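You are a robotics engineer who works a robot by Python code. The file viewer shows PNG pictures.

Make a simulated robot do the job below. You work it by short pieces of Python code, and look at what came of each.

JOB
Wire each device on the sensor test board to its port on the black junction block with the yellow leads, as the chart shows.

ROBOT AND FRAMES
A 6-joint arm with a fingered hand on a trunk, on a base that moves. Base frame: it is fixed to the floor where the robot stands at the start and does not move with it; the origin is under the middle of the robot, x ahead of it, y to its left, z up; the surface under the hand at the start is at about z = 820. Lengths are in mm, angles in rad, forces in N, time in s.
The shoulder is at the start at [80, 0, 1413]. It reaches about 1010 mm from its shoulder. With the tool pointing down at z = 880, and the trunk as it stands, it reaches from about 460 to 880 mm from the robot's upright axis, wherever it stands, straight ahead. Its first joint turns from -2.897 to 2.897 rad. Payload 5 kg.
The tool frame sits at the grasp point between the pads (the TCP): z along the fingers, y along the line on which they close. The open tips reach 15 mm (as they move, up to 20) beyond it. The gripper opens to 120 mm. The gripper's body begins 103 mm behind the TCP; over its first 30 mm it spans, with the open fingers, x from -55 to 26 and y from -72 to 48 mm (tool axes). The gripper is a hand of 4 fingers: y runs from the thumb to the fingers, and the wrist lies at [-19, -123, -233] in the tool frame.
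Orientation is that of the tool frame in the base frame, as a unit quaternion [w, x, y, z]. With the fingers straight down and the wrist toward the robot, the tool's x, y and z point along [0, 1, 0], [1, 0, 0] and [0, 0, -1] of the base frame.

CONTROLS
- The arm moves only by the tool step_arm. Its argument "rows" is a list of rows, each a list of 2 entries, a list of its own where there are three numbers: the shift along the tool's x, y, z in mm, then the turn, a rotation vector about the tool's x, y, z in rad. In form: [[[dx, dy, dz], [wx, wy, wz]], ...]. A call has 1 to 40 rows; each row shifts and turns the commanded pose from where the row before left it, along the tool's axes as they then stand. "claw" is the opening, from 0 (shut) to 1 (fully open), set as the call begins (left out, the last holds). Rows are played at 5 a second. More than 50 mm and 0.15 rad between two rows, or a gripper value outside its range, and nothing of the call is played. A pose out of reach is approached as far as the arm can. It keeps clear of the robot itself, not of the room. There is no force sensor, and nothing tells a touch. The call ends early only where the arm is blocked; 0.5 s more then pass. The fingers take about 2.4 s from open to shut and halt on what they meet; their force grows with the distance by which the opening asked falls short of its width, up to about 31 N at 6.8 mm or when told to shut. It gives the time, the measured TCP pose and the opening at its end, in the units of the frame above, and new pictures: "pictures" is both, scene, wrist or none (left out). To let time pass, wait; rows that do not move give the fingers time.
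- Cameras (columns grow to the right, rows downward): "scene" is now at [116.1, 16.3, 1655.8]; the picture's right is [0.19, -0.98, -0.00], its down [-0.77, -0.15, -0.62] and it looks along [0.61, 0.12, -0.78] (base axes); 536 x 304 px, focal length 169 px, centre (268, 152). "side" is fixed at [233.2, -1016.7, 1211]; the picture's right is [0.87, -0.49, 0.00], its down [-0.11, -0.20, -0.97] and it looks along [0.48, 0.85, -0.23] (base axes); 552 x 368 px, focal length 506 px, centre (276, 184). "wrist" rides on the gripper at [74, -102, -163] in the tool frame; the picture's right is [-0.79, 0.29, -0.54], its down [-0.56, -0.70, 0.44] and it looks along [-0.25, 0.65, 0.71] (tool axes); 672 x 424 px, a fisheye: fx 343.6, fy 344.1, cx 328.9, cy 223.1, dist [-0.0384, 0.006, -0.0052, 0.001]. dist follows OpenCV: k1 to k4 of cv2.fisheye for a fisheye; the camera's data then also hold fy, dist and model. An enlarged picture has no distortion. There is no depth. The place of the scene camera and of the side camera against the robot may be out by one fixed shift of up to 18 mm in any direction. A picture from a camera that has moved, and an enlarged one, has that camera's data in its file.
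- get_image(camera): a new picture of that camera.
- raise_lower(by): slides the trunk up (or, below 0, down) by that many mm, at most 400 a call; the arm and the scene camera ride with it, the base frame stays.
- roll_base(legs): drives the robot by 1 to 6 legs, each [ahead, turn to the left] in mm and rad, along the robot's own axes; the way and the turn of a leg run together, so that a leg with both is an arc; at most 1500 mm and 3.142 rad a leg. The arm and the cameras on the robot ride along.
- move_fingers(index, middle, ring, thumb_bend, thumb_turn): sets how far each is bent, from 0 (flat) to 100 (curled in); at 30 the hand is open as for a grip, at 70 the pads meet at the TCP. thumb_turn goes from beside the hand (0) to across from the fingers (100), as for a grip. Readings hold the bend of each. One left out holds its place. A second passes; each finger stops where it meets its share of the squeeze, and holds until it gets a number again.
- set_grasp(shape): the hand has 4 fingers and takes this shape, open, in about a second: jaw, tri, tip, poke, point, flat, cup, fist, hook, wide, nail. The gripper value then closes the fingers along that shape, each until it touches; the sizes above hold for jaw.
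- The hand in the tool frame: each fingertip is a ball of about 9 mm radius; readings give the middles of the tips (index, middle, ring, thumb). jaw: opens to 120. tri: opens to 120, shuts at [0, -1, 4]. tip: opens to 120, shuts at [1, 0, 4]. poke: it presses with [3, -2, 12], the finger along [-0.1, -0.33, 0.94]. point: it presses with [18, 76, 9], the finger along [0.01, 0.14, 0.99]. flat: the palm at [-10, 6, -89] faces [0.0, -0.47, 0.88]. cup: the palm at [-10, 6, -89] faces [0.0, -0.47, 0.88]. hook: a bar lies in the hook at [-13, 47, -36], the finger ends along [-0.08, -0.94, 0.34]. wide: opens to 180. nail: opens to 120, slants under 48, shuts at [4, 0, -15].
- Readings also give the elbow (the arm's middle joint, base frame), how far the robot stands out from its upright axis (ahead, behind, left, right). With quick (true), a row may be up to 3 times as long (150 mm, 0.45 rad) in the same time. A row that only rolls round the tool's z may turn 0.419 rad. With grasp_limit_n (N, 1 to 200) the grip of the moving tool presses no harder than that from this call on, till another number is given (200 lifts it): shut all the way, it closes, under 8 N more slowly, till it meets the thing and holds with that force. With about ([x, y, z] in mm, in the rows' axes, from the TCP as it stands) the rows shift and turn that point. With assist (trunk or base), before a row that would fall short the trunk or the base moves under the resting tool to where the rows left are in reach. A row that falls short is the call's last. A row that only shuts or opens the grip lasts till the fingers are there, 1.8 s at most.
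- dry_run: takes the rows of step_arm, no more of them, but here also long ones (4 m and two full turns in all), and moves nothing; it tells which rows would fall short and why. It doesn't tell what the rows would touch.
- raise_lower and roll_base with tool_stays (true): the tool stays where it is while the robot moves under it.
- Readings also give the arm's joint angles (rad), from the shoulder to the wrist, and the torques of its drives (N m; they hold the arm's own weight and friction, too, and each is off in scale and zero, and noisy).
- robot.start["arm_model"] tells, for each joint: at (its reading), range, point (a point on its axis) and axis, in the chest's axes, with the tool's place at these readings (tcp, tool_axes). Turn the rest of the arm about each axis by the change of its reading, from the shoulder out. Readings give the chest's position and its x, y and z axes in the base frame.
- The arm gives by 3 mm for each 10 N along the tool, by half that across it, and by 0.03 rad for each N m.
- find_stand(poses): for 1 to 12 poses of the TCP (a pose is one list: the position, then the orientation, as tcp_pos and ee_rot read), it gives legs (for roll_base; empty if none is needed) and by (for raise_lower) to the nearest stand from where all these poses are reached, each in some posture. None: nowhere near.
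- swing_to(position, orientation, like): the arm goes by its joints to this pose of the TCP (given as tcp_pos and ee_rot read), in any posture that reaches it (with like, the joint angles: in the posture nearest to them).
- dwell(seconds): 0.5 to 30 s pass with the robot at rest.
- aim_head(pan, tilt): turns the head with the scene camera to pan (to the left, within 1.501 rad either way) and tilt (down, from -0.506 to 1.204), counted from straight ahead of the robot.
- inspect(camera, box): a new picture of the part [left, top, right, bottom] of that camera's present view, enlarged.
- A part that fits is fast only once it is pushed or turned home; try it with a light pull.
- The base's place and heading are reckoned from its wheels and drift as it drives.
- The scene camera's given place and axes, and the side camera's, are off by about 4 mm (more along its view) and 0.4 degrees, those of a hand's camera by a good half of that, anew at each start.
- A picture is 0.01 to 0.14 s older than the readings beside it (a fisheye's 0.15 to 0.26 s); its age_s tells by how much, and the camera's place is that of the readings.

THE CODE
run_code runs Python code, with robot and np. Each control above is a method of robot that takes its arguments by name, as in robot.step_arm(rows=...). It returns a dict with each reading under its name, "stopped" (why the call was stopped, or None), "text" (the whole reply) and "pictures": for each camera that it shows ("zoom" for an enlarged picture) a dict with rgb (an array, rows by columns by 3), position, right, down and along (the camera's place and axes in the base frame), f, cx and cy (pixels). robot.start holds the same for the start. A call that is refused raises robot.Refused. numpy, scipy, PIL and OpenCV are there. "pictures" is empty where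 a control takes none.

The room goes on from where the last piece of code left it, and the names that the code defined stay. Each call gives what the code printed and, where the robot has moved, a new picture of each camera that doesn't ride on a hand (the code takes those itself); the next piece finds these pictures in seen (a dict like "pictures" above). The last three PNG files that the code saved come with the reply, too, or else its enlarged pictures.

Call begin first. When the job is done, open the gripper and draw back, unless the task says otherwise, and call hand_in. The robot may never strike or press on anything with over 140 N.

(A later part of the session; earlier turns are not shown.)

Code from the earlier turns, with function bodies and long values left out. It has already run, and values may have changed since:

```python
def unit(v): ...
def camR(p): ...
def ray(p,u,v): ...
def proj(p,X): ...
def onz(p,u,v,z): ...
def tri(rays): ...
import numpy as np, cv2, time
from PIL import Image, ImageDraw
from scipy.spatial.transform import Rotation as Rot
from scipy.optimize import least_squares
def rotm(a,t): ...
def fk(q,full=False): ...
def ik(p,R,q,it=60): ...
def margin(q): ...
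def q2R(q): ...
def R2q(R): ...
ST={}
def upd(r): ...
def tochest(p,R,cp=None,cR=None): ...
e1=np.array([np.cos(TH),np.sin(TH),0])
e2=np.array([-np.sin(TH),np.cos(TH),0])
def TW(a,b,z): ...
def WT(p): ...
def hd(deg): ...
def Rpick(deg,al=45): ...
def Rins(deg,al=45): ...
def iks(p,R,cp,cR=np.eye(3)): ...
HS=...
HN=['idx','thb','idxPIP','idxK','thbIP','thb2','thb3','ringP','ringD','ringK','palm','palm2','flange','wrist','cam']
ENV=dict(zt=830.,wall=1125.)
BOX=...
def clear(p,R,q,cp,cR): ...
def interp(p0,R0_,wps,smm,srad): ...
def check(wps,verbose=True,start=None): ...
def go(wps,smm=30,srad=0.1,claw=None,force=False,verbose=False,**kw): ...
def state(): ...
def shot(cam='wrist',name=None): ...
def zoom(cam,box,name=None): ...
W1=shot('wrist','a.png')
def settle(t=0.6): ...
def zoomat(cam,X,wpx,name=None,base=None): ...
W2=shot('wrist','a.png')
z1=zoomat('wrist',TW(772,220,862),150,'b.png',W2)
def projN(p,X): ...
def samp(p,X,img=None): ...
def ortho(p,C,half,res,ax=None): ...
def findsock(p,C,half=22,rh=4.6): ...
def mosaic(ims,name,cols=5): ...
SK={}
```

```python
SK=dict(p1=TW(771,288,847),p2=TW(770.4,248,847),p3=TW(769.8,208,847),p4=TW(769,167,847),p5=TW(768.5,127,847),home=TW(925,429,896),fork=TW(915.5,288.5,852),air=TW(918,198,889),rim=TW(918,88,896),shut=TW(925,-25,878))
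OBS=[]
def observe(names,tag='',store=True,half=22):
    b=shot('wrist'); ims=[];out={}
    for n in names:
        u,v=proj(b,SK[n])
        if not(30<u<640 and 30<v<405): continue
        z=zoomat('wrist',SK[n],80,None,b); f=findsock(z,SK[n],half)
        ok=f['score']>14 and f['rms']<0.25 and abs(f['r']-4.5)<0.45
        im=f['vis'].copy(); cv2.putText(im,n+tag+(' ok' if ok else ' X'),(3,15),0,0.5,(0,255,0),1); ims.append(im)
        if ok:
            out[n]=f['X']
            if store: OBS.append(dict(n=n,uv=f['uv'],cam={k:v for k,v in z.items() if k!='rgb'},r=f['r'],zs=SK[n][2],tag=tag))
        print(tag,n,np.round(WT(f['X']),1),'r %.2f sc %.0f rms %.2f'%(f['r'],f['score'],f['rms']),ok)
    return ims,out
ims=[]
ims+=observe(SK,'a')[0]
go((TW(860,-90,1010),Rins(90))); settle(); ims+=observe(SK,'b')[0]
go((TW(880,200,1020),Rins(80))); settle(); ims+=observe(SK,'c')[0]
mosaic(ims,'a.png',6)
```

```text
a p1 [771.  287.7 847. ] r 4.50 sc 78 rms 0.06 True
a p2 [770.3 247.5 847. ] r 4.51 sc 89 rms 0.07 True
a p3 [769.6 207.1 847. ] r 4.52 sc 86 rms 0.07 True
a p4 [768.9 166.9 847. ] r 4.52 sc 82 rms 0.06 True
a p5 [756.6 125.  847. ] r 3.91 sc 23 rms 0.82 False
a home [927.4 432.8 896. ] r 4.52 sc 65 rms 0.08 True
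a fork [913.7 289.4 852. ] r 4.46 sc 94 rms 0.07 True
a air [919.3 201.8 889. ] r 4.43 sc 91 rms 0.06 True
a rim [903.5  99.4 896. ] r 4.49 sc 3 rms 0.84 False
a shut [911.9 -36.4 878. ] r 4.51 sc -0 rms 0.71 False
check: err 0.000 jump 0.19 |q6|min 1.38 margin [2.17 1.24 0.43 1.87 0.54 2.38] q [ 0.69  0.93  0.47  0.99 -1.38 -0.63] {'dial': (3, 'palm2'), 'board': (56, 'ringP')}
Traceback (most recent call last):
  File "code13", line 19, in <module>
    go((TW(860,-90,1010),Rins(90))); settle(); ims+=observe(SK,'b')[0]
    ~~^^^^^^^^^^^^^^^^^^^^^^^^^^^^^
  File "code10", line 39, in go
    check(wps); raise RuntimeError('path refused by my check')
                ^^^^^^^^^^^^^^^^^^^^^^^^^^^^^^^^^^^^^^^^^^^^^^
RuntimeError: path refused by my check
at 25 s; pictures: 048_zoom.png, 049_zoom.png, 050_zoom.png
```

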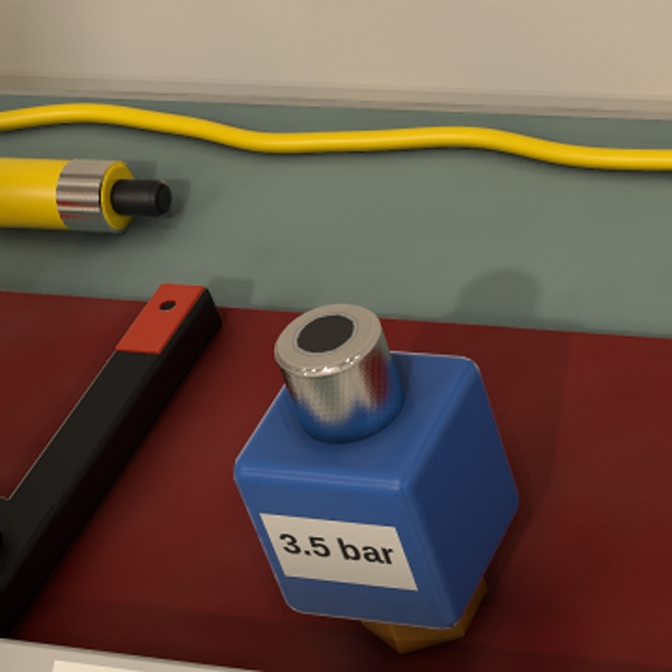

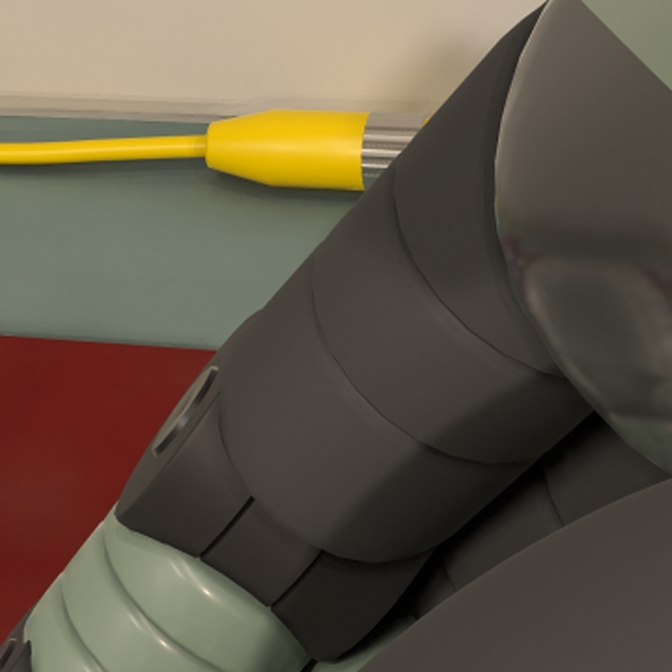

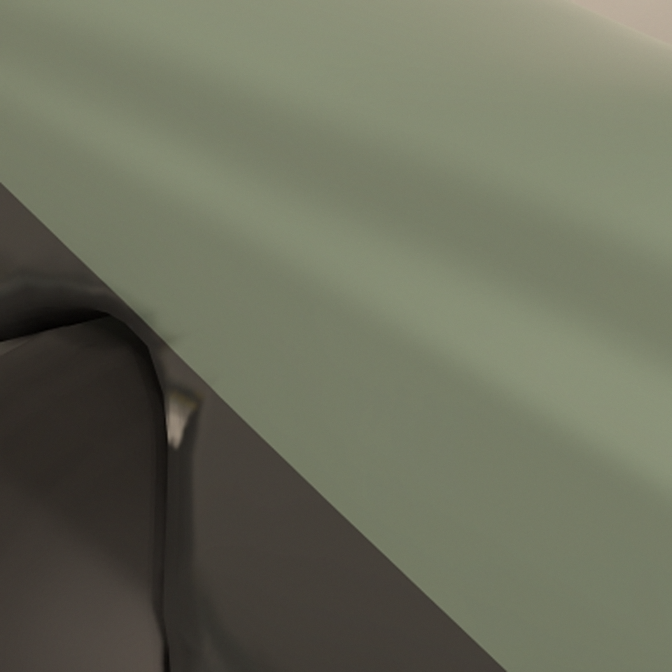

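```python
Sc=shot('scene'); Sd=shot('side')
print('dial top-left',[np.round(x,1) for x in (WT(tri([ray(Sc,375,135),ray(Sd,500,142)])[0]),)], 'bottom-left',WT(onz(Sc,361,186,822)),WT(onz(Sd,404,310,822)))
print('chart top right',WT(tri([ray(Sc,216,146),ray(W2,7,139)])[0]),WT(tri([ray(W1,66,179),ray(W2,7,139)])[0]),'FR',WT(tri([ray(W1,110,367),ray(W2,46,335)])[0]),'BR',WT(tri([ray(W1,165,279),ray(W2,107,250)])[0]))
print('table back',WT(onz(W2,250,168,820)),WT(onz(W1,250,194,820)),WT(onz(W1,112,186,820)))
go((TW(760,-60,1040),Rins(80))); settle(); ims+=observe(SK,'b')[0]
go((TW(880,180,1020),Rins(80))); settle(); ims+=observe(SK,'c')[0]
go((TW(850,-30,1000),Rins(30))); settle(); ims+=observe(SK,'d')[0]; shot('wrist','b.png')
mosaic(ims,'a.png',7)
```

```text
dial top-left [array([1002.7, -298.2, 1096.5])] bottom-left [ 848.48  -301.718  822.   ] [ 867.488 -274.537  822.   ]
chart top right [ 808.062  528.27  1085.805] [ 803.957  532.159 1081.81 ] FR [653.065 538.143 822.746] BR [845.143 536.221 816.445]
table back [1065.827  341.764  820.   ] [1077.997  465.024  820.   ] [1086.568  978.069  820.   ]
b p1 [772.5 289.6 847. ] r 4.50 sc 77 rms 0.07 True
b p2 [771.7 249.1 847. ] r 4.51 sc 79 rms 0.07 True
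b p3 [770.9 208.7 847. ] r 4.52 sc 83 rms 0.07 True
b p4 [770.2 168.5 847. ] r 4.52 sc 87 rms 0.06 True
b p5 [769.5 128.2 847. ] r 4.52 sc 92 rms 0.06 True
b home [929.5 434.9 896. ] r 4.54 sc 81 rms 0.08 True
b fork [916.1 290.8 852. ] r 4.49 sc 91 rms 0.07 True
b air [921.8 202.7 889. ] r 4.46 sc 94 rms 0.06 True
b rim [914.6  86.2 896. ] r 4.38 sc 99 rms 0.06 True
b shut [922.3 -17.7 878. ] r 4.46 sc 5 rms 0.97 False
c home [927.  431.1 896. ] r 4.50 sc 96 rms 0.06 True
c fork [914.9 289.6 852. ] r 4.48 sc 94 rms 0.06 True
c air [906.7 201.9 889. ] r 4.88 sc 4 rms 0.74 False
c rim [915.8  90.7 896. ] r 4.22 sc 28 rms 0.36 False
c shut [940. -18. 878.] r 4.95 sc 0 rms 0.65 False
d rim [918.6  89.4 896. ] r 4.40 sc 92 rms 0.06 True
d shut [920.7 -24.  878. ] r 4.83 sc 2 rms 0.95 False
at 33 s; pictures: scene, side, b.png, a.png
```

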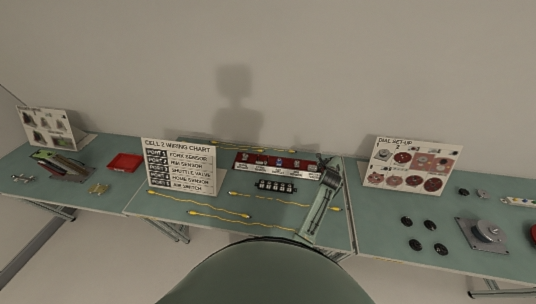

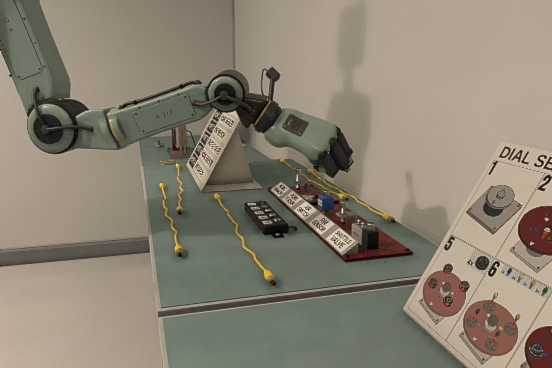

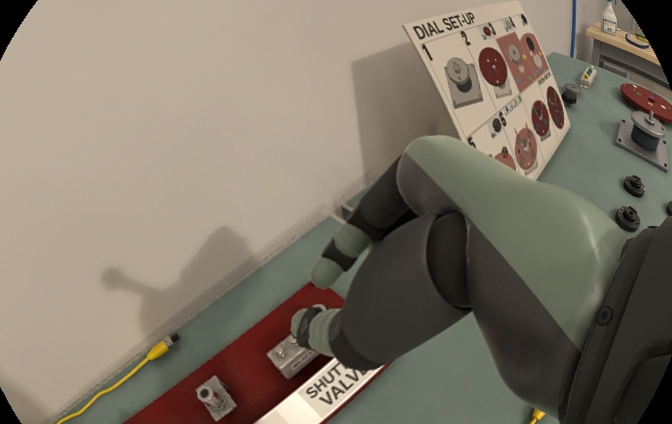

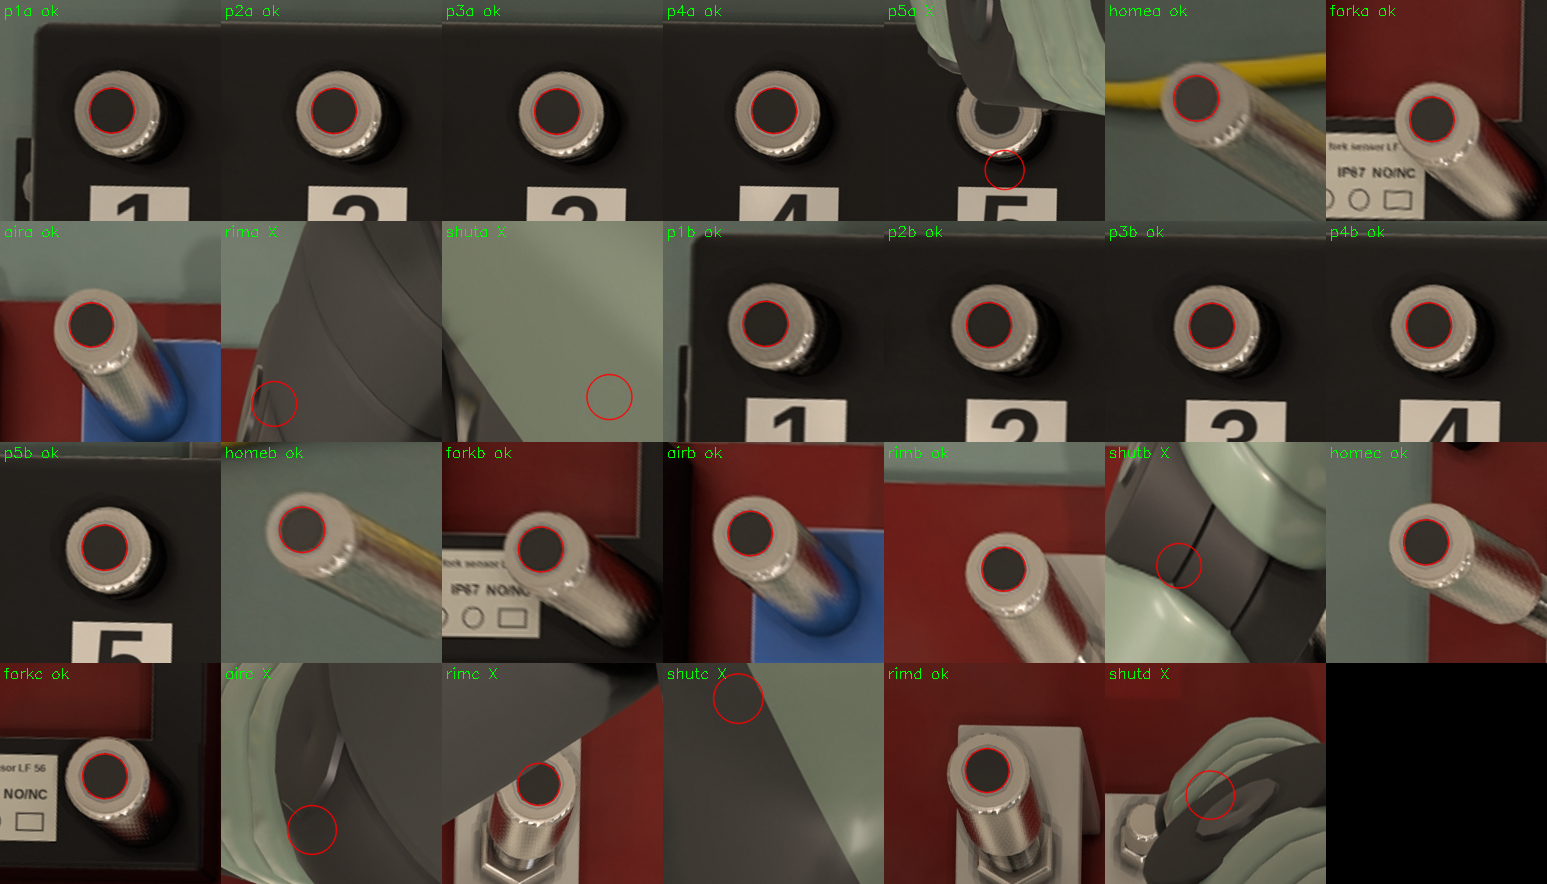

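```python
ENV.update(zt=820.,wall=1085.)
BOX.update(chart=([650,528,800],[850,970,1090]),dial=([845,-800,800],[1100,-290,1100]),board=([850,-70,800],[975,490,897]),block=([735,85,800],[795,320,848]))
ims=[]
for tag,p,R in [('e',TW(800,-90,990),Rins(45)),('f',TW(760,60,960),Rins(30)),('g',TW(740,200,980),Rins(110)),('h',TW(740,120,980),Rins(90,80)),('i',TW(800,90,990),Rpick(-90,10)),('j',TW(760,20,990),Rpick(-70,35))]:
    try:
        go((p,R)); settle(); state(); ims+=observe(SK,tag)[0]
    except RuntimeError as e: print(tag,e)
mosaic([cv2.resize(i,None,fx=.6,fy=.6) for i in ims],'a.png',10); shot('wrist','b.png');
```

```text
t 34.8 TCP(table) [799.3 -90.2 991. ] open 19.2 q [ 0.67   0.239  1.607  0.602 -1.072  0.311] chest z 1473.1 tips [1.9, 18.0, 4.8] [0.0, -19.6, 2.6]
e air [922.  203.8 889. ] r 4.44 sc 98 rms 0.06 True
e rim [914.5  87.7 896. ] r 4.35 sc 102 rms 0.06 True
e shut [915.8 -36.3 878. ] r 4.05 sc 6 rms 0.92 False
t 37.0 TCP(table) [759.9  59.7 958.5] open 19.2 q [ 0.265 -0.101  1.923 -0.014 -0.855  1.045] chest z 1473.1 tips [1.9, 18.0, 4.8] [0.0, -19.6, 2.6]
f fork [918.9 290.5 852. ] r 4.47 sc 99 rms 0.06 True
f air [924.3 202.9 889. ] r 4.44 sc 98 rms 0.05 True
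f rim [915.1  91.1 896. ] r 4.34 sc 97 rms 0.06 True
f shut [915.4 -19.3 878. ] r 4.15 sc 3 rms 0.72 False
t 40.7 TCP(table) [740.1 199.1 979.8] open 19.2 q [ 0.354  0.298  1.492  0.963 -1.613 -0.302] chest z 1473.1 tips [1.9, 18.0, 4.8] [0.0, -19.6, 2.6]
g p1 [770.5 284.5 847. ] r 4.42 sc 35 rms 0.54 False
g p2 [756.2 234.3 847. ] r 5.08 sc 3 rms 0.83 False
g p3 [777.3 221.3 847. ] r 4.63 sc 0 rms 0.75 False
g p4 [768.2 163.4 847. ] r 4.53 sc 93 rms 0.06 True
g p5 [767.5 123.  847. ] r 4.54 sc 90 rms 0.06 True
g home [927.3 429.7 896. ] r 4.52 sc 77 rms 0.08 True
g fork [929.6 303.2 852. ] r 4.83 sc -1 rms 0.73 False
g air [921.  198.7 889. ] r 4.59 sc 5 rms 0.85 False
g rim [921.3  74.2 896. ] r 4.52 sc 0 rms 0.79 False
g shut [922.3 -40.3 878. ] r 4.51 sc 1 rms 0.77 False
t 43.1 TCP(table) [740.2 120.9 980.5] open 19.2 q [ 0.253  0.136  1.944  0.298 -1.475 -0.148] chest z 1473.1 tips [1.9, 18.0, 4.8] [0.0, -19.6, 2.6]
h p1 [771.6 282.6 847. ] r 4.49 sc 92 rms 0.06 True
h p2 [770.8 242.7 847. ] r 4.48 sc 90 rms 0.06 True
h p3 [770.  202.5 847. ] r 4.50 sc 98 rms 0.06 True
h p4 [769.2 162.5 847. ] r 4.50 sc 95 rms 0.06 True
h p5 [768.3 122.3 847. ] r 4.49 sc 103 rms 0.06 True
h home [927.6 426.1 896. ] r 4.48 sc 84 rms 0.06 True
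h fork [913.8 285.6 852. ] r 4.43 sc 90 rms 0.05 True
h air [918.9 198.9 889. ] r 4.43 sc 92 rms 0.05 True
h rim [907.2  96.9 896. ] r 4.02 sc 1 rms 0.80 False
h shut [915.9 -12.5 878. ] r 4.23 sc 1 rms 0.91 False
t 44.8 TCP(table) [800.8  89.8 989.3] open 19.2 q [ 0.11   0.265  1.815 -0.065 -1.421 -0.201] chest z 1472.4 tips [1.9, 18.0, 4.8] [0.0, -19.6, 2.6]
i p1 [772.1 283.1 847. ] r 4.49 sc 84 rms 0.06 True
i p2 [771.2 243.  847. ] r 4.49 sc 87 rms 0.06 True
i p3 [770.3 202.8 847. ] r 4.50 sc 85 rms 0.06 True
i p4 [769.4 162.8 847. ] r 4.49 sc 68 rms 0.06 True
i p5 [768.5 122.6 847. ] r 4.48 sc 66 rms 0.06 True
i fork [914.7 286.  852. ] r 4.44 sc 97 rms 0.06 True
i air [919.8 199.4 889. ] r 4.43 sc 96 rms 0.06 True
i rim [912.2  90.  896. ] r 4.32 sc 98 rms 0.05 True
i shut [918.2 -12.9 878. ] r 5.05 sc 1 rms 0.75 False
t 47.1 TCP(table) [759.3  20.2 990.5] open 19.2 q [ 0.194  0.077  1.972 -0.079 -1.192 -0.764] chest z 1472.4 tips [1.9, 18.0, 4.8] [0.0, -19.6, 2.6]
j p3 [771.2 200.6 847. ] r 4.51 sc 88 rms 0.06 True
j p4 [770.4 160.5 847. ] r 4.50 sc 104 rms 0.06 True
j p5 [769.5 120.4 847. ] r 4.50 sc 98 rms 0.06 True
j air [919.1 196.2 889. ] r 4.43 sc 86 rms 0.06 True
j rim [907.4  85.9 896. ] r 4.31 sc 95 rms 0.06 True
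j shut [910.  -12.8 878. ] r 4.37 sc 1 rms 0.75 False
at 47 s; pictures: scene, side, a.png, b.png
```

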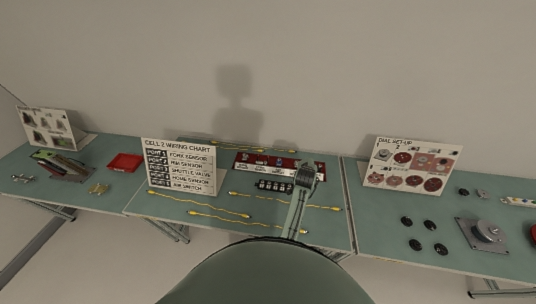

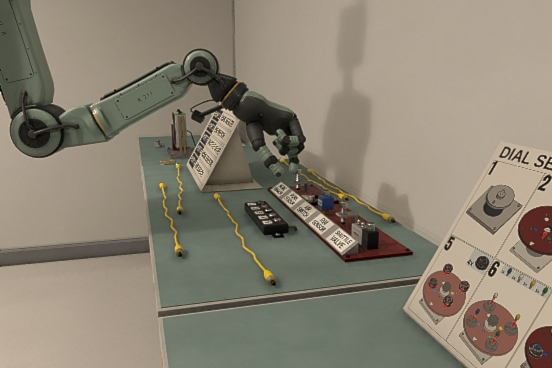

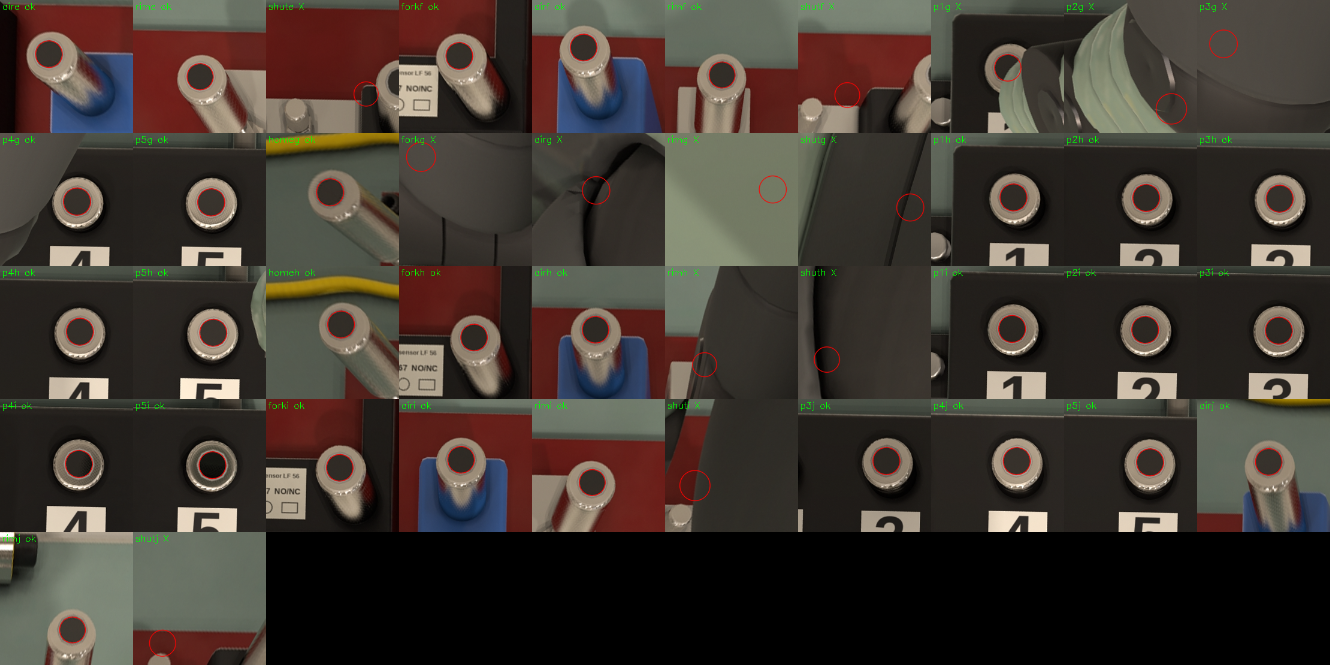

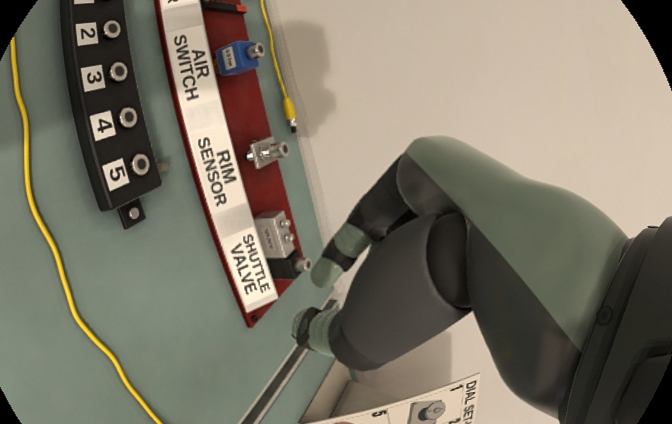

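```python
SK['shut']=TW(928,-47,878); ims=observe(['shut'],'j')[0]
go((TW(800,-110,1000),Rins(55))); settle(); ims+=observe(SK,'k')[0]
go((TW(830,0,1010),Rins(20,55))); settle(); ims+=observe(SK,'l')[0]
HE=np.zeros(6)
def cal(p,he=None):
    he=HE if he is None else he
    q=dict(p); Rc=Rot.from_matrix(camR(p)).as_matrix()
    q['position']=np.array(p['position'],float)+Rc@he[:3]; Rn=Rc@Rot.from_rotvec(he[3:]).as_matrix()
    q['right'],q['down'],q['along']=Rn.T
    return q
def bundle(verbose=True):
    names=sorted({o['n'] for o in OBS}); 
    def res(x):
        he=x[:6]*np.array([1,1,1,.003,.003,.003]); out=[]
        for o in OBS:
            X=x[6+3*names.index(o['n']):][:3]; c=cal(o['cam'],he); d=np.linalg.norm(X-c['position'])
            out+=list((proj(c,X)-o['uv'])/c['f']*d)
        out+=list(x[:6]*0.1)
        return np.array(out)
    s=least_squares(res,np.r_[np.zeros(6),np.concatenate([SK[n] for n in names])],loss='soft_l1',f_scale=0.5)
    he=s.x[:6]*np.array([1,1,1,.003,.003,.003]); P={n:s.x[6+3*i:9+3*i] for i,n in enumerate(names)}
    rr=s.fun[:-6].reshape(-1,2)
    if verbose:
        print('HE',he[:3],np.degrees(he[3:]),'rms',rr.std())
        for n in names: print(n,WT(P[n]),sum(o['n']==n for o in OBS))
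        for t in sorted({o['tag'] for o in OBS}): print(t,rr[[o['tag']==t for o in OBS]].mean(0),rr[[o['tag']==t for o in OBS]].std(0))
    return he,P
he,P=bundle(); mosaic(ims,'a.png',6)
```

```text
j shut [919.1 -57.4 878. ] r 4.52 sc 85 rms 0.07 True
k fork [916.7 289.7 852. ] r 4.49 sc 88 rms 0.07 True
k air [922.4 201.4 889. ] r 4.45 sc 95 rms 0.06 True
k rim [915.   84.5 896. ] r 4.36 sc 97 rms 0.06 True
k shut [919.9 -50.6 878. ] r 4.51 sc 98 rms 0.06 True
l rim [919.9  90.3 896. ] r 4.38 sc 98 rms 0.06 True
l shut [922.  -50.4 878. ] r 4.50 sc 101 rms 0.06 True
HE [ 3.334 -2.59   0.436] [ 0.116 -0.086 -0.189] rms 0.7377734895123552
air [922.825 198.914 890.579] 8
fork [917.664 286.286 853.066] 7
home [925.685 421.831 902.818] 5
p1 [772.98  280.659 852.948] 4
p2 [772.473 241.274 852.493] 4
p3 [771.832 201.627 852.013] 5
p4 [771.259 161.882 851.989] 6
p5 [770.816 122.    851.712] 5
rim [921.832  86.59  891.019] 8
shut [920.757 -54.423 880.569] 3
a [ 0.664 -0.649] [0.383 0.462]
b [0.296 0.49 ] [0.408 0.328]
c [0.024 0.519] [0.086 0.181]
d [-0.199 -0.153] [0. 0.]
e [ 0.5   -2.426] [0.018 0.156]
f [-0.142 -0.069] [0.083 0.07 ]
g [-0.12   0.027] [0.466 0.134]
h [-0.672 -0.418] [0.199 0.248]
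i [-0.063  0.889] [0.144 0.353]
j [ 0.236 -0.135] [0.427 0.14 ]
k [-1.725 -0.122] [1.021 0.474]
l [0.216 0.022] [0.08  0.283]
at 54 s; pictures: scene, side, a.png
```

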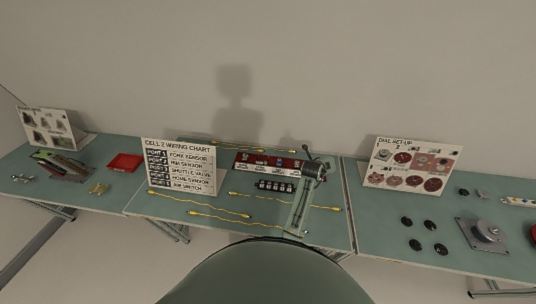

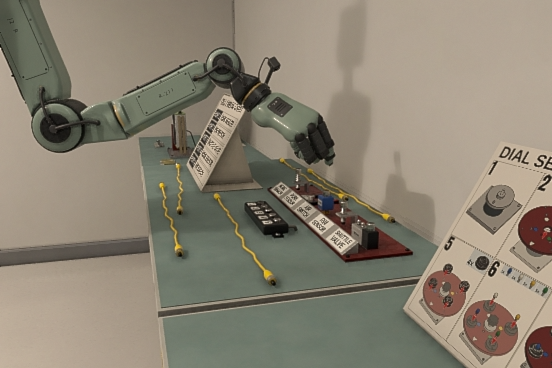

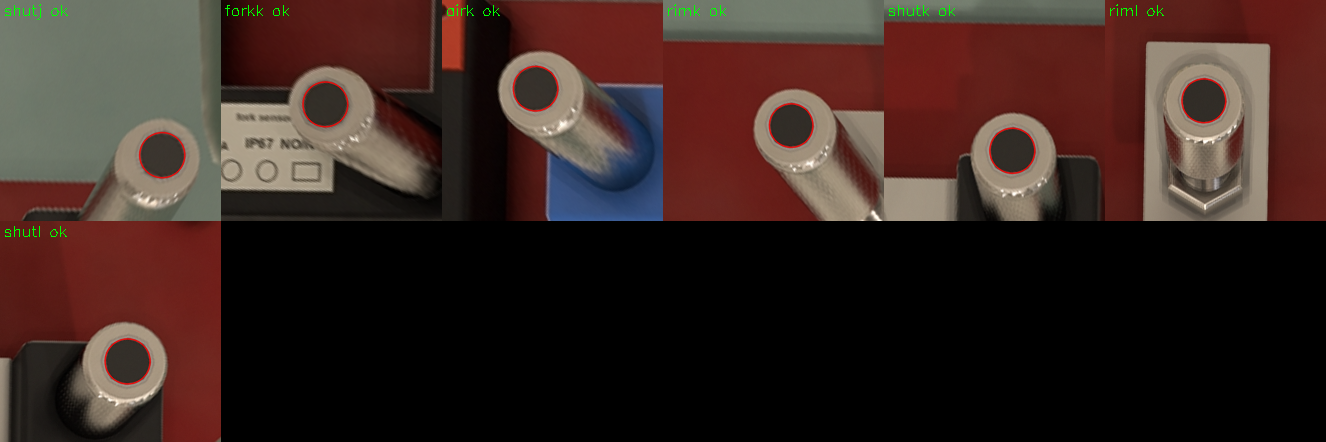

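```python
def bundle2():
    names=sorted({o['n'] for o in OBS}); tags=sorted({o['tag'] for o in OBS}); n0=6+3*len(names)
    sc=np.array([1,1,1,.003,.003,.003])
    def res(x):
        out=[]
        for o in OBS:
            dv=x[n0+6*tags.index(o['tag']):][:6]
            X=x[6+3*names.index(o['n']):][:3]; c=cal(o['cam'],(x[:6]+dv)*sc); d=np.linalg.norm(X-c['position'])
            out+=list((proj(c,X)-o['uv'])/c['f']*d/0.08)
            rr=o['r']*(c['position'][2]-X[2])/(o['cam']['position'][2]-o['zs']); out.append((rr-x[-1])/0.02)
        out+=list(x[:6]/np.array([2.5,2.5,2.5,1.5,1.5,1.5]))+list(x[n0:-1]/0.8)
        return np.array(out)
    s=least_squares(res,np.r_[np.zeros(6),np.concatenate([SK[n] for n in names]),np.zeros(6*len(tags)),4.45])
    P={n:s.x[6+3*i:9+3*i] for i,n in enumerate(names)}
    print('HE',s.x[:3],np.degrees(s.x[3:6]*.003),'r',s.x[-1],'rms',s.fun[:3*len(OBS)].reshape(-1,3).std(0))
    for n in names: print(n,WT(P[n]))
    print(s.x[n0:-1].reshape(-1,6))
    return s.x[:6]*sc,P,s.x[-1]
HE,P,RB=bundle2(); SK.update(P)
go([(TW(720,-60,1000),Rins(70,70)),(TW(670,-70,910),Rpick(-90,30))],verbose=True); settle(); state()
b=shot('wrist','a.png'); z=zoomat('wrist',TW(675,-100,830),130,'b.png',b)
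```

```text
HE [ 2.695 -2.129  0.313] [ 0.19   0.067 -0.048] r 4.467560773830336 rms [0.285 0.34  0.519]
air [924.637 199.136 889.384]
fork [918.323 286.231 853.126]
home [929.231 425.261 899.668]
p1 [774.081 281.883 850.668]
p2 [773.356 242.051 850.564]
p3 [772.531 201.949 850.719]
p4 [771.755 162.057 850.853]
p5 [770.96  122.129 850.912]
rim [922.396  86.186 890.679]
shut [919.795 -53.76  881.938]
[[ 0.704 -0.281 -0.334 -0.094  0.401  0.281]
 [ 0.534  0.672  0.206 -0.268 -0.037 -0.068]
 [ 0.255 -0.066 -0.274 -0.01   0.225  0.484]
 [ 0.055  0.164  0.452  0.215  0.007  0.086]
 [ 0.448 -0.986 -0.097  0.653  0.138 -0.007]
 [ 0.079 -0.185 -0.459 -0.04  -0.123 -0.162]
 [-0.042 -0.084  1.223 -0.231  0.16  -0.027]
 [-0.571 -0.555 -0.491 -0.246 -0.269 -0.165]
 [-0.01   0.695 -0.445  0.178  0.015 -0.133]
 [-0.032  0.051  0.195 -0.014 -0.268 -0.052]
 [-1.28   0.256  0.068  0.113 -0.213 -0.189]
 [ 0.134  0.101 -0.013  0.059  0.075 -0.128]]
check: err 0.000 jump 0.12 |q6|min 1.06 margin [2.2  1.1  0.64 2.39 0.5  1.95] q [ 0.39 -0.05  1.91 -0.15 -1.06 -0.57] {}
t 58.9 TCP(table) [668.5 -70.  909.9] open 19.2 q [ 0.391 -0.054  1.908 -0.148 -1.065 -0.567] chest z 1472.4 tips [1.9, 18.0, 4.8] [0.0, -19.6, 2.6]
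at 59 s; pictures: scene, side, a.png, b.png
```

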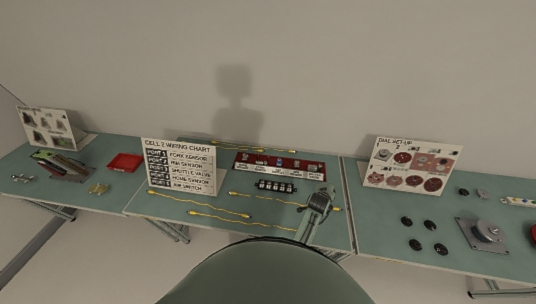

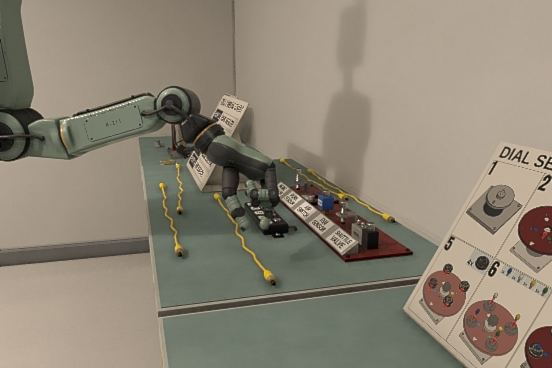

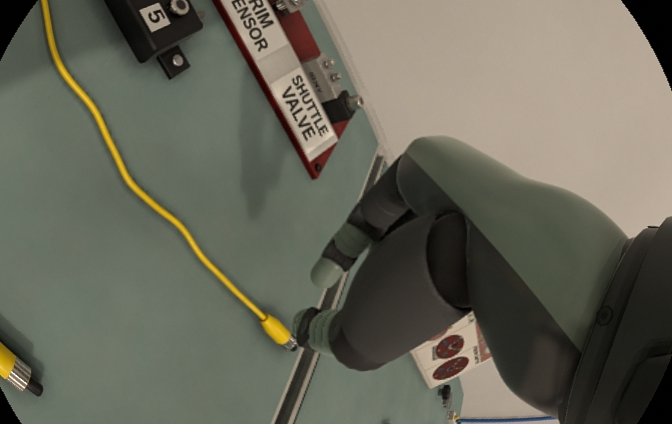

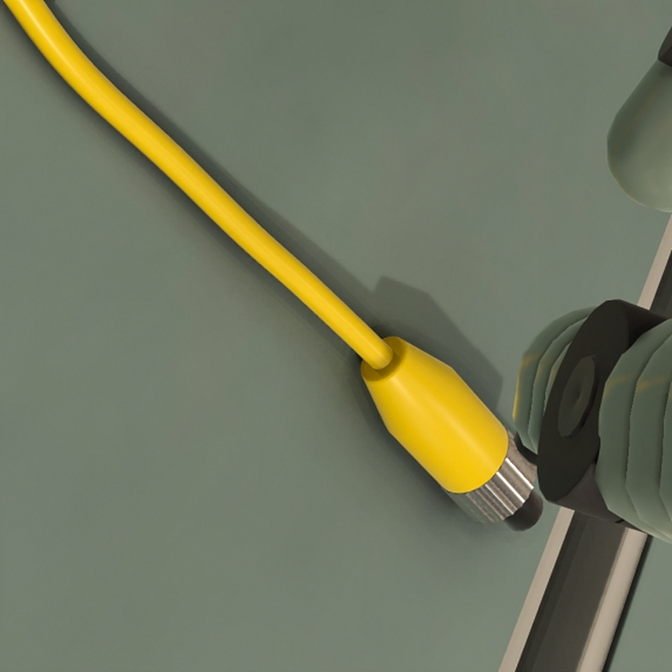

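```python
v1=cal(z)
go((TW(700,-170,890),Rpick(-90,5)),verbose=True); settle(); state()
b=shot('wrist'); v2=cal(zoomat('wrist',TW(672,-115,830),112,'a.png',b))
def grid(im,half,res,step=10):
    im=im.copy(); hx,hy=(half,half) if np.isscalar(half) else half
    for g in np.arange(-(hx//step)*step,hx+1,step):
        x=int(round((g+hx)/res)); cv2.line(im,(x,0),(x,12),(255,255,255),1); cv2.putText(im,'%d'%g,(x-10,26),0,0.4,(255,255,255),1)
        for h in np.arange(-(hy//step)*step,hy+1,step): cv2.circle(im,(x,int(round((h+hy)/res))),1,(255,0,0),-1)
    for g in np.arange(-(hy//step)*step,hy+1,step):
        y=int(round((g+hy)/res)); cv2.line(im,(0,y),(12,y),(255,255,255),1); cv2.putText(im,'%d'%g,(14,y+4),0,0.4,(255,255,255),1)
    return im
C=TW(672,-115,831)
mosaic([grid(ortho(v,C,(50,30),0.1),(50,30),0.1) for v in (v1,v2)],'b.png',1)
```

```text
check: err 0.000 jump 0.12 |q6|min 1.10 margin [2.11 1.14 0.7  2.47 0.75 2.19] q [ 0.75  0.28  1.49  0.39 -1.25 -0.81] {'table': (56, 'idx')}
t 61.0 TCP(table) [ 701.3 -169.7  889.5] open 19.2 q [ 0.744  0.281  1.496  0.391 -1.25  -0.81 ] chest z 1472.0 tips [1.9, 18.0, 4.8] [0.0, -19.6, 2.6]
at 61 s; pictures: scene, side, a.png, b.png
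```

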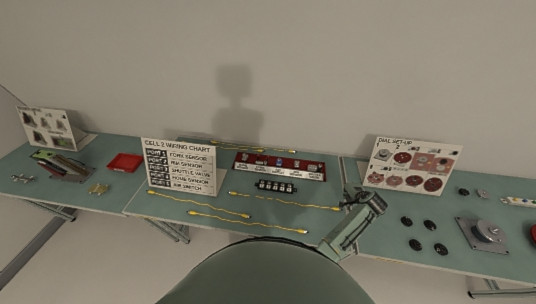

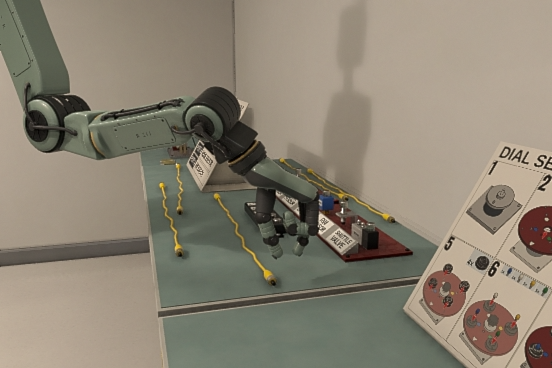

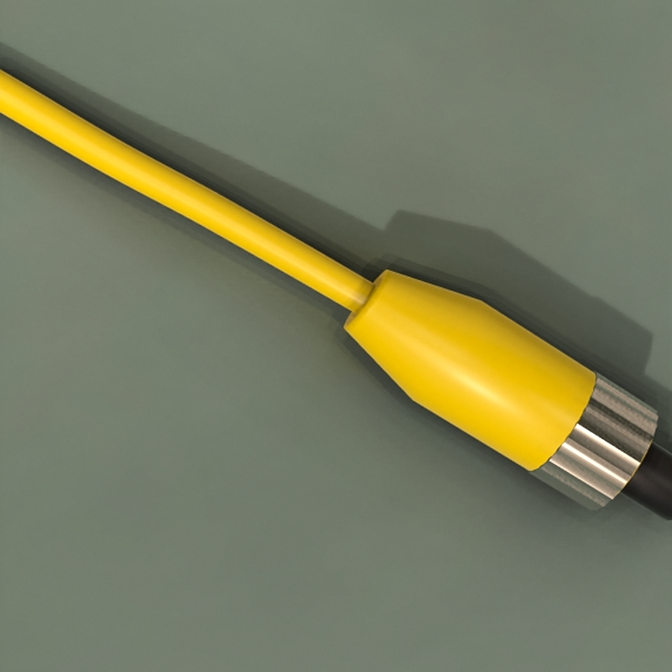

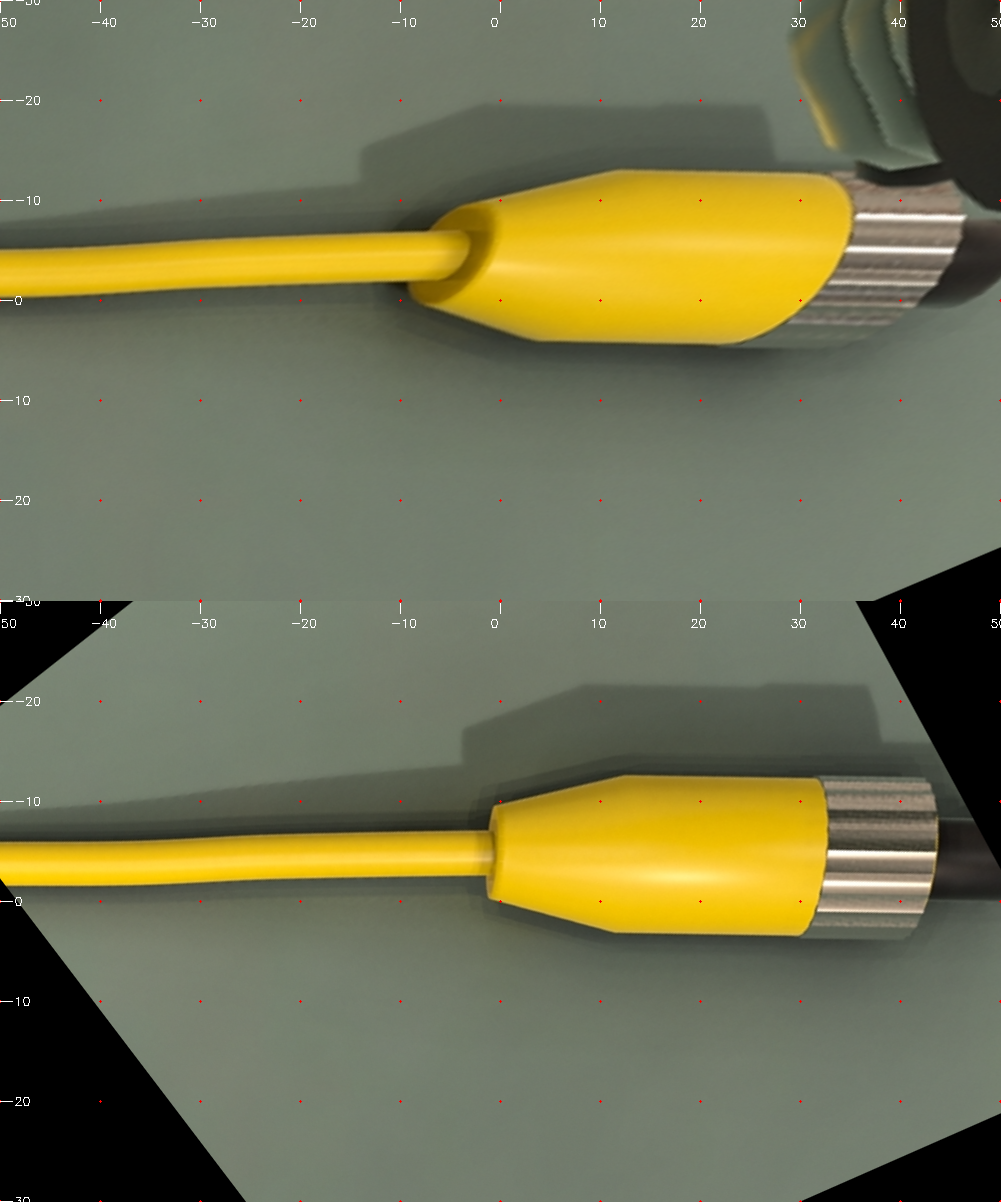

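```python
v2=cal(zoomat('wrist',TW(678,-143,828),112,'a.png',b))
C=TW(676,-143,827.7)
Image.fromarray(grid(ortho(v2,C,(36,14),0.05),(36,14),0.05,2)).save('b.png'); print(WT(v2['position']))
```

```text
[ 601.594  -82.382 1047.965]
at 61 s; pictures: a.png, b.png
```

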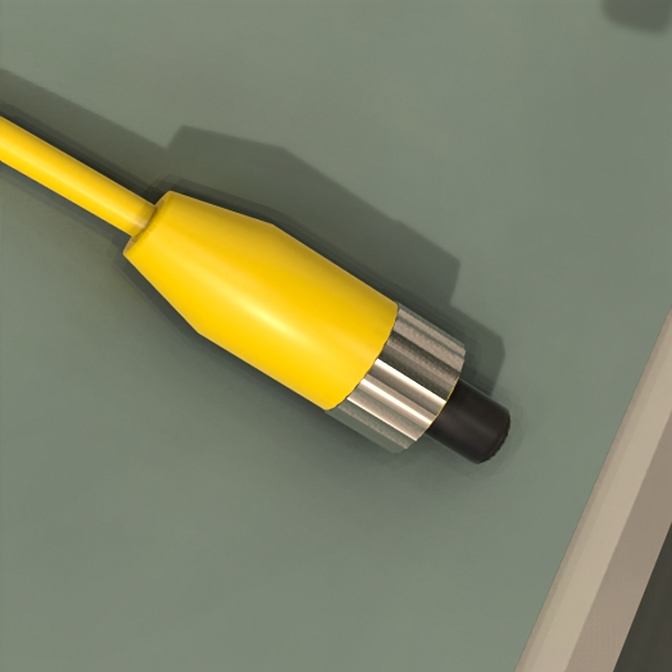

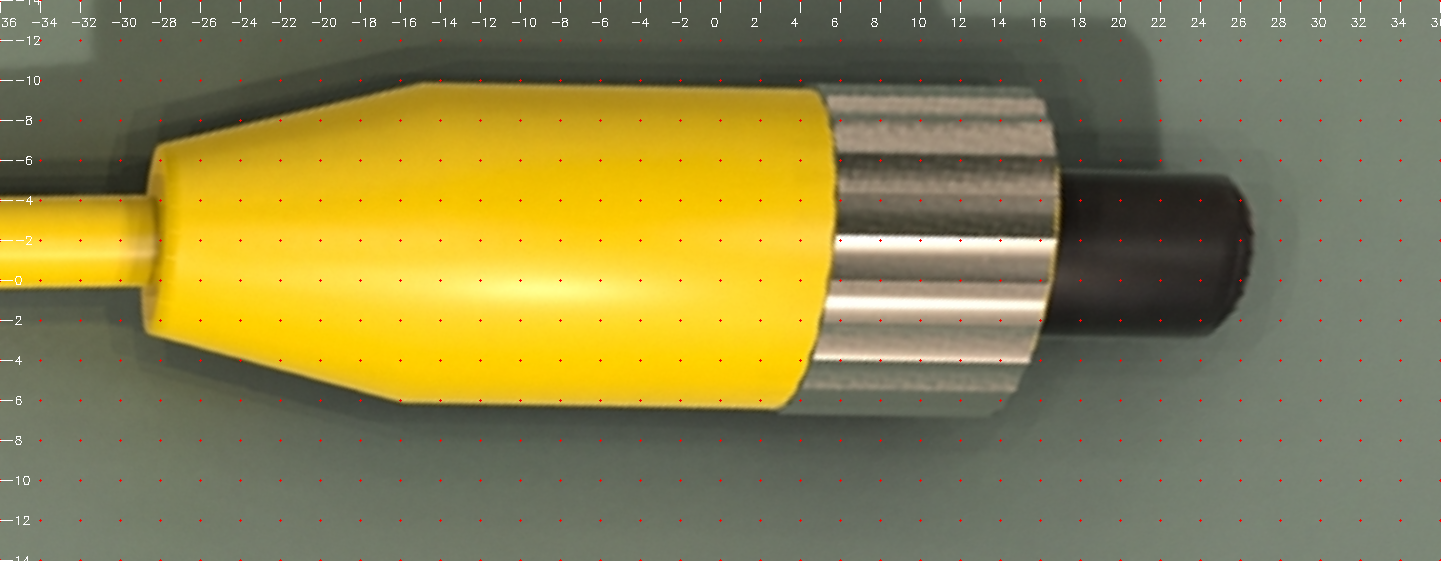

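```python
PL=dict(r0=4.5,s1=12.7,r=7.5,s2=32.2,s3=43.1,s4=43.7,s5=53.7,rp=3.8)
def yel(rgb):
    f=rgb.astype(np.float32); return (np.minimum(f[...,0],f[...,1]*1.25)-f[...,2])/(f.max(-1)+25)
def perp(a):
    u=unit(np.cross(a,[0.3,0.5,0.81])); return u,np.cross(a,u)
def sil(O,A,a,r,dr):
    w=A-O; wp=w-a*(w@a); L=np.linalg.norm(wp); c=np.clip((dr*(w@a)-r)/L,-1,1); u=wp/L; v=np.cross(a,u); s=np.sqrt(1-c*c)
    return A+r*(c*u+s*v),A+r*(c*u-s*v)
def plugedges(O,G,a,sg=22.):
    # G = axis point at s=sg; returns 3D points, 3D tangents, inner reference points
    P=[];T=[];I=[];K=[];A=lambda s:G+(s-sg)*a
    dr=(PL['r']-PL['r0'])/PL['s1']
    for k,(ss,rf,d) in enumerate(((np.linspace(1.5,11.2,10),lambda s:PL['r0']+dr*s,dr),(np.linspace(14,31,18),lambda s:PL['r'],0))):
        for s in ss:
            p=sil(O,A(s),a,rf(s),d); p2=sil(O,A(s+.5),a,rf(s+.5),d)
            for j in (0,1): P.append(p[j]);T.append(p2[j]-p[j]);I.append(A(s));K.append(k*2+j)
    w=A(PL['s2'])-O; u=-unit(w-a*(w@a)); v=np.cross(a,u); rear=(w@a)>0
    for ph in np.radians(np.linspace(-72,72,21)):
        rr=PL['r'] if rear else 7.7
        P.append(A(PL['s2'])+rr*(np.cos(ph)*u+np.sin(ph)*v));T.append(-np.sin(ph)*u+np.cos(ph)*v);I.append(A(PL['s2']-12));K.append(4)
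    for ph in np.radians([-70,-62,-54,-46,46,54,62,70]):
        uu=-u if rear else u
        P.append(A(0)+PL['r0']*(np.cos(ph)*uu+np.sin(ph)*v));T.append(-np.sin(ph)*uu+np.cos(ph)*v);I.append(A(10));K.append(5)
    return np.array(P),np.array(T),np.array(I),np.array(K)
def fitplug(views,G,a,prior=None,ranges=(3,2,1,0.6,0.5),masks=None,flat=None):
    G=np.array(G,float);a=unit(a); Ys=[cv2.GaussianBlur(yel(v['rgb']),(0,0),0.8) for v in views]
    for rg in ranges:
        data=[]
        for vi,(v,Y) in enumerate(zip(views,Ys)):
            P,T,I,K=plugedges(v['position'],G,a); uv=projN(v,P); t=projN(v,P+T*.1)-uv; t/=np.linalg.norm(t,axis=1)[:,None]
            n=np.c_[-t[:,1],t[:,0]]; n*=np.sign(((uv-projN(v,I))*n).sum(1))[:,None]
            ppm=np.linalg.norm(projN(v,G+unit(np.cross(G-v['position'],a)))-projN(v,G)); R_=max(rg*ppm,3.5)
            ks=np.arange(-R_,R_+.01,.25); XY=(uv[:,None]+n[:,None]*ks[None,:,None]).astype(np.float32)
            pr=cv2.remap(Y,XY[...,0],XY[...,1],cv2.INTER_LINEAR,borderMode=cv2.BORDER_REPLICATE); g=-np.gradient(cv2.GaussianBlur(pr,(13,1),2.5),axis=1)*4
            j=g.argmax(1); ok=(g.max(1)>0.045)&(j>1)&(j<len(ks)-2)
            Q=uv+n*ks[j][:,None]
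            if masks is not None and masks[vi] is not None:
                q=np.clip(np.round(uv).astype(int),0,np.array(Y.shape[::-1])-1); ok&=~masks[vi][q[:,1],q[:,0]]
            data.append((v,Q,n,ok,ppm,K))
        u1,u2=perp(a)
        def un(x): return G+x[:3],unit(a+0.03*(x[3]*u1+x[4]*u2))
        def res(x):
            g,aa=un(x); out=[]
            for v,Q,n,ok,ppm,K in data:
                P=plugedges(v['position'],g,aa)[0]; out.append((((projN(v,P)-Q)*n).sum(1)/max(0.4,0.05*ppm))[ok])
            if prior: out.append(prior(g,aa))
            if flat is not None: out.append(np.array([(g[2]-flat)/0.1,aa[2]/0.004]))
            out.append(x*0.02)
            return np.concatenate(out)
        s=least_squares(res,np.zeros(5),loss='cauchy',f_scale=max(1.,rg*2),max_nfev=15); G,a=un(s.x)
    info=[]
    for v,Q,n,ok,ppm,K in data:
        e=((projN(v,plugedges(v['position'],G,a)[0])-Q)*n).sum(1); good=ok&(np.abs(e)<max(1.,0.15*ppm))
        info.append(dict(n=[int((good&(K==k)).sum()) for k in range(6)],rms=round(float(np.sqrt(np.mean(e[good]**2))/ppm),3) if good.any() else None,Q=Q,good=good))
    return G,a,info
def drawplug(v,G,a,info=None,im=None,sg=22.):
    im=v['rgb'].copy() if im is None else im; u1,u2=perp(a); ph=np.linspace(0,2*np.pi,40)
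    def poly(P,c): cv2.polylines(im,[np.round(projN(v,P)*16).astype(np.int32)],False,c,1,cv2.LINE_AA,4)
    for s,r,c in ((0,4.5,(255,0,0)),(PL['s3'],7.7,(0,255,255)),(PL['s5']-.7,PL['rp'],(255,0,255))):
        poly(G+(s-sg)*a+r*(np.cos(ph)[:,None]*u1+np.sin(ph)[:,None]*u2),c)
    uv=projN(v,plugedges(v['position'],G,a)[0])
    for i,q in enumerate(uv): cv2.circle(im,(int(q[0]*16),int(q[1]*16)),20,(0,0,255) if info is None or info['good'][i] else (255,0,0),-1,cv2.LINE_AA,4)
    return im
t=time.time()
for vs in ([v2],[v1],[v1,v2]):
    G,a,inf=fitplug(vs,TW(678,-137,827.7),-e2); print(WT(G),WT(a),[(i['n'],i['rms']) for i in inf],time.time()-t)
mosaic([drawplug(v,G,a,i) for v,i in zip([v1,v2],inf)],'a.png',2)
```

```text
[ 676.021 -135.704  832.446] [-0.066 -0.989  0.135] [([10, 10, 18, 18, 11, 6], 0.05)] 2.1236202716827393
[ 675.329 -129.634  832.433] [ 0.012 -0.998 -0.054] [([10, 10, 18, 18, 21, 8], 0.041)] 3.467621088027954
[ 678.327 -136.682  826.527] [-0.002 -1.    -0.023] [([0, 10, 0, 18, 8, 2], 0.069), ([10, 0, 18, 0, 18, 8], 0.038)] 7.024464845657349
at 61 s; pictures: a.png
```

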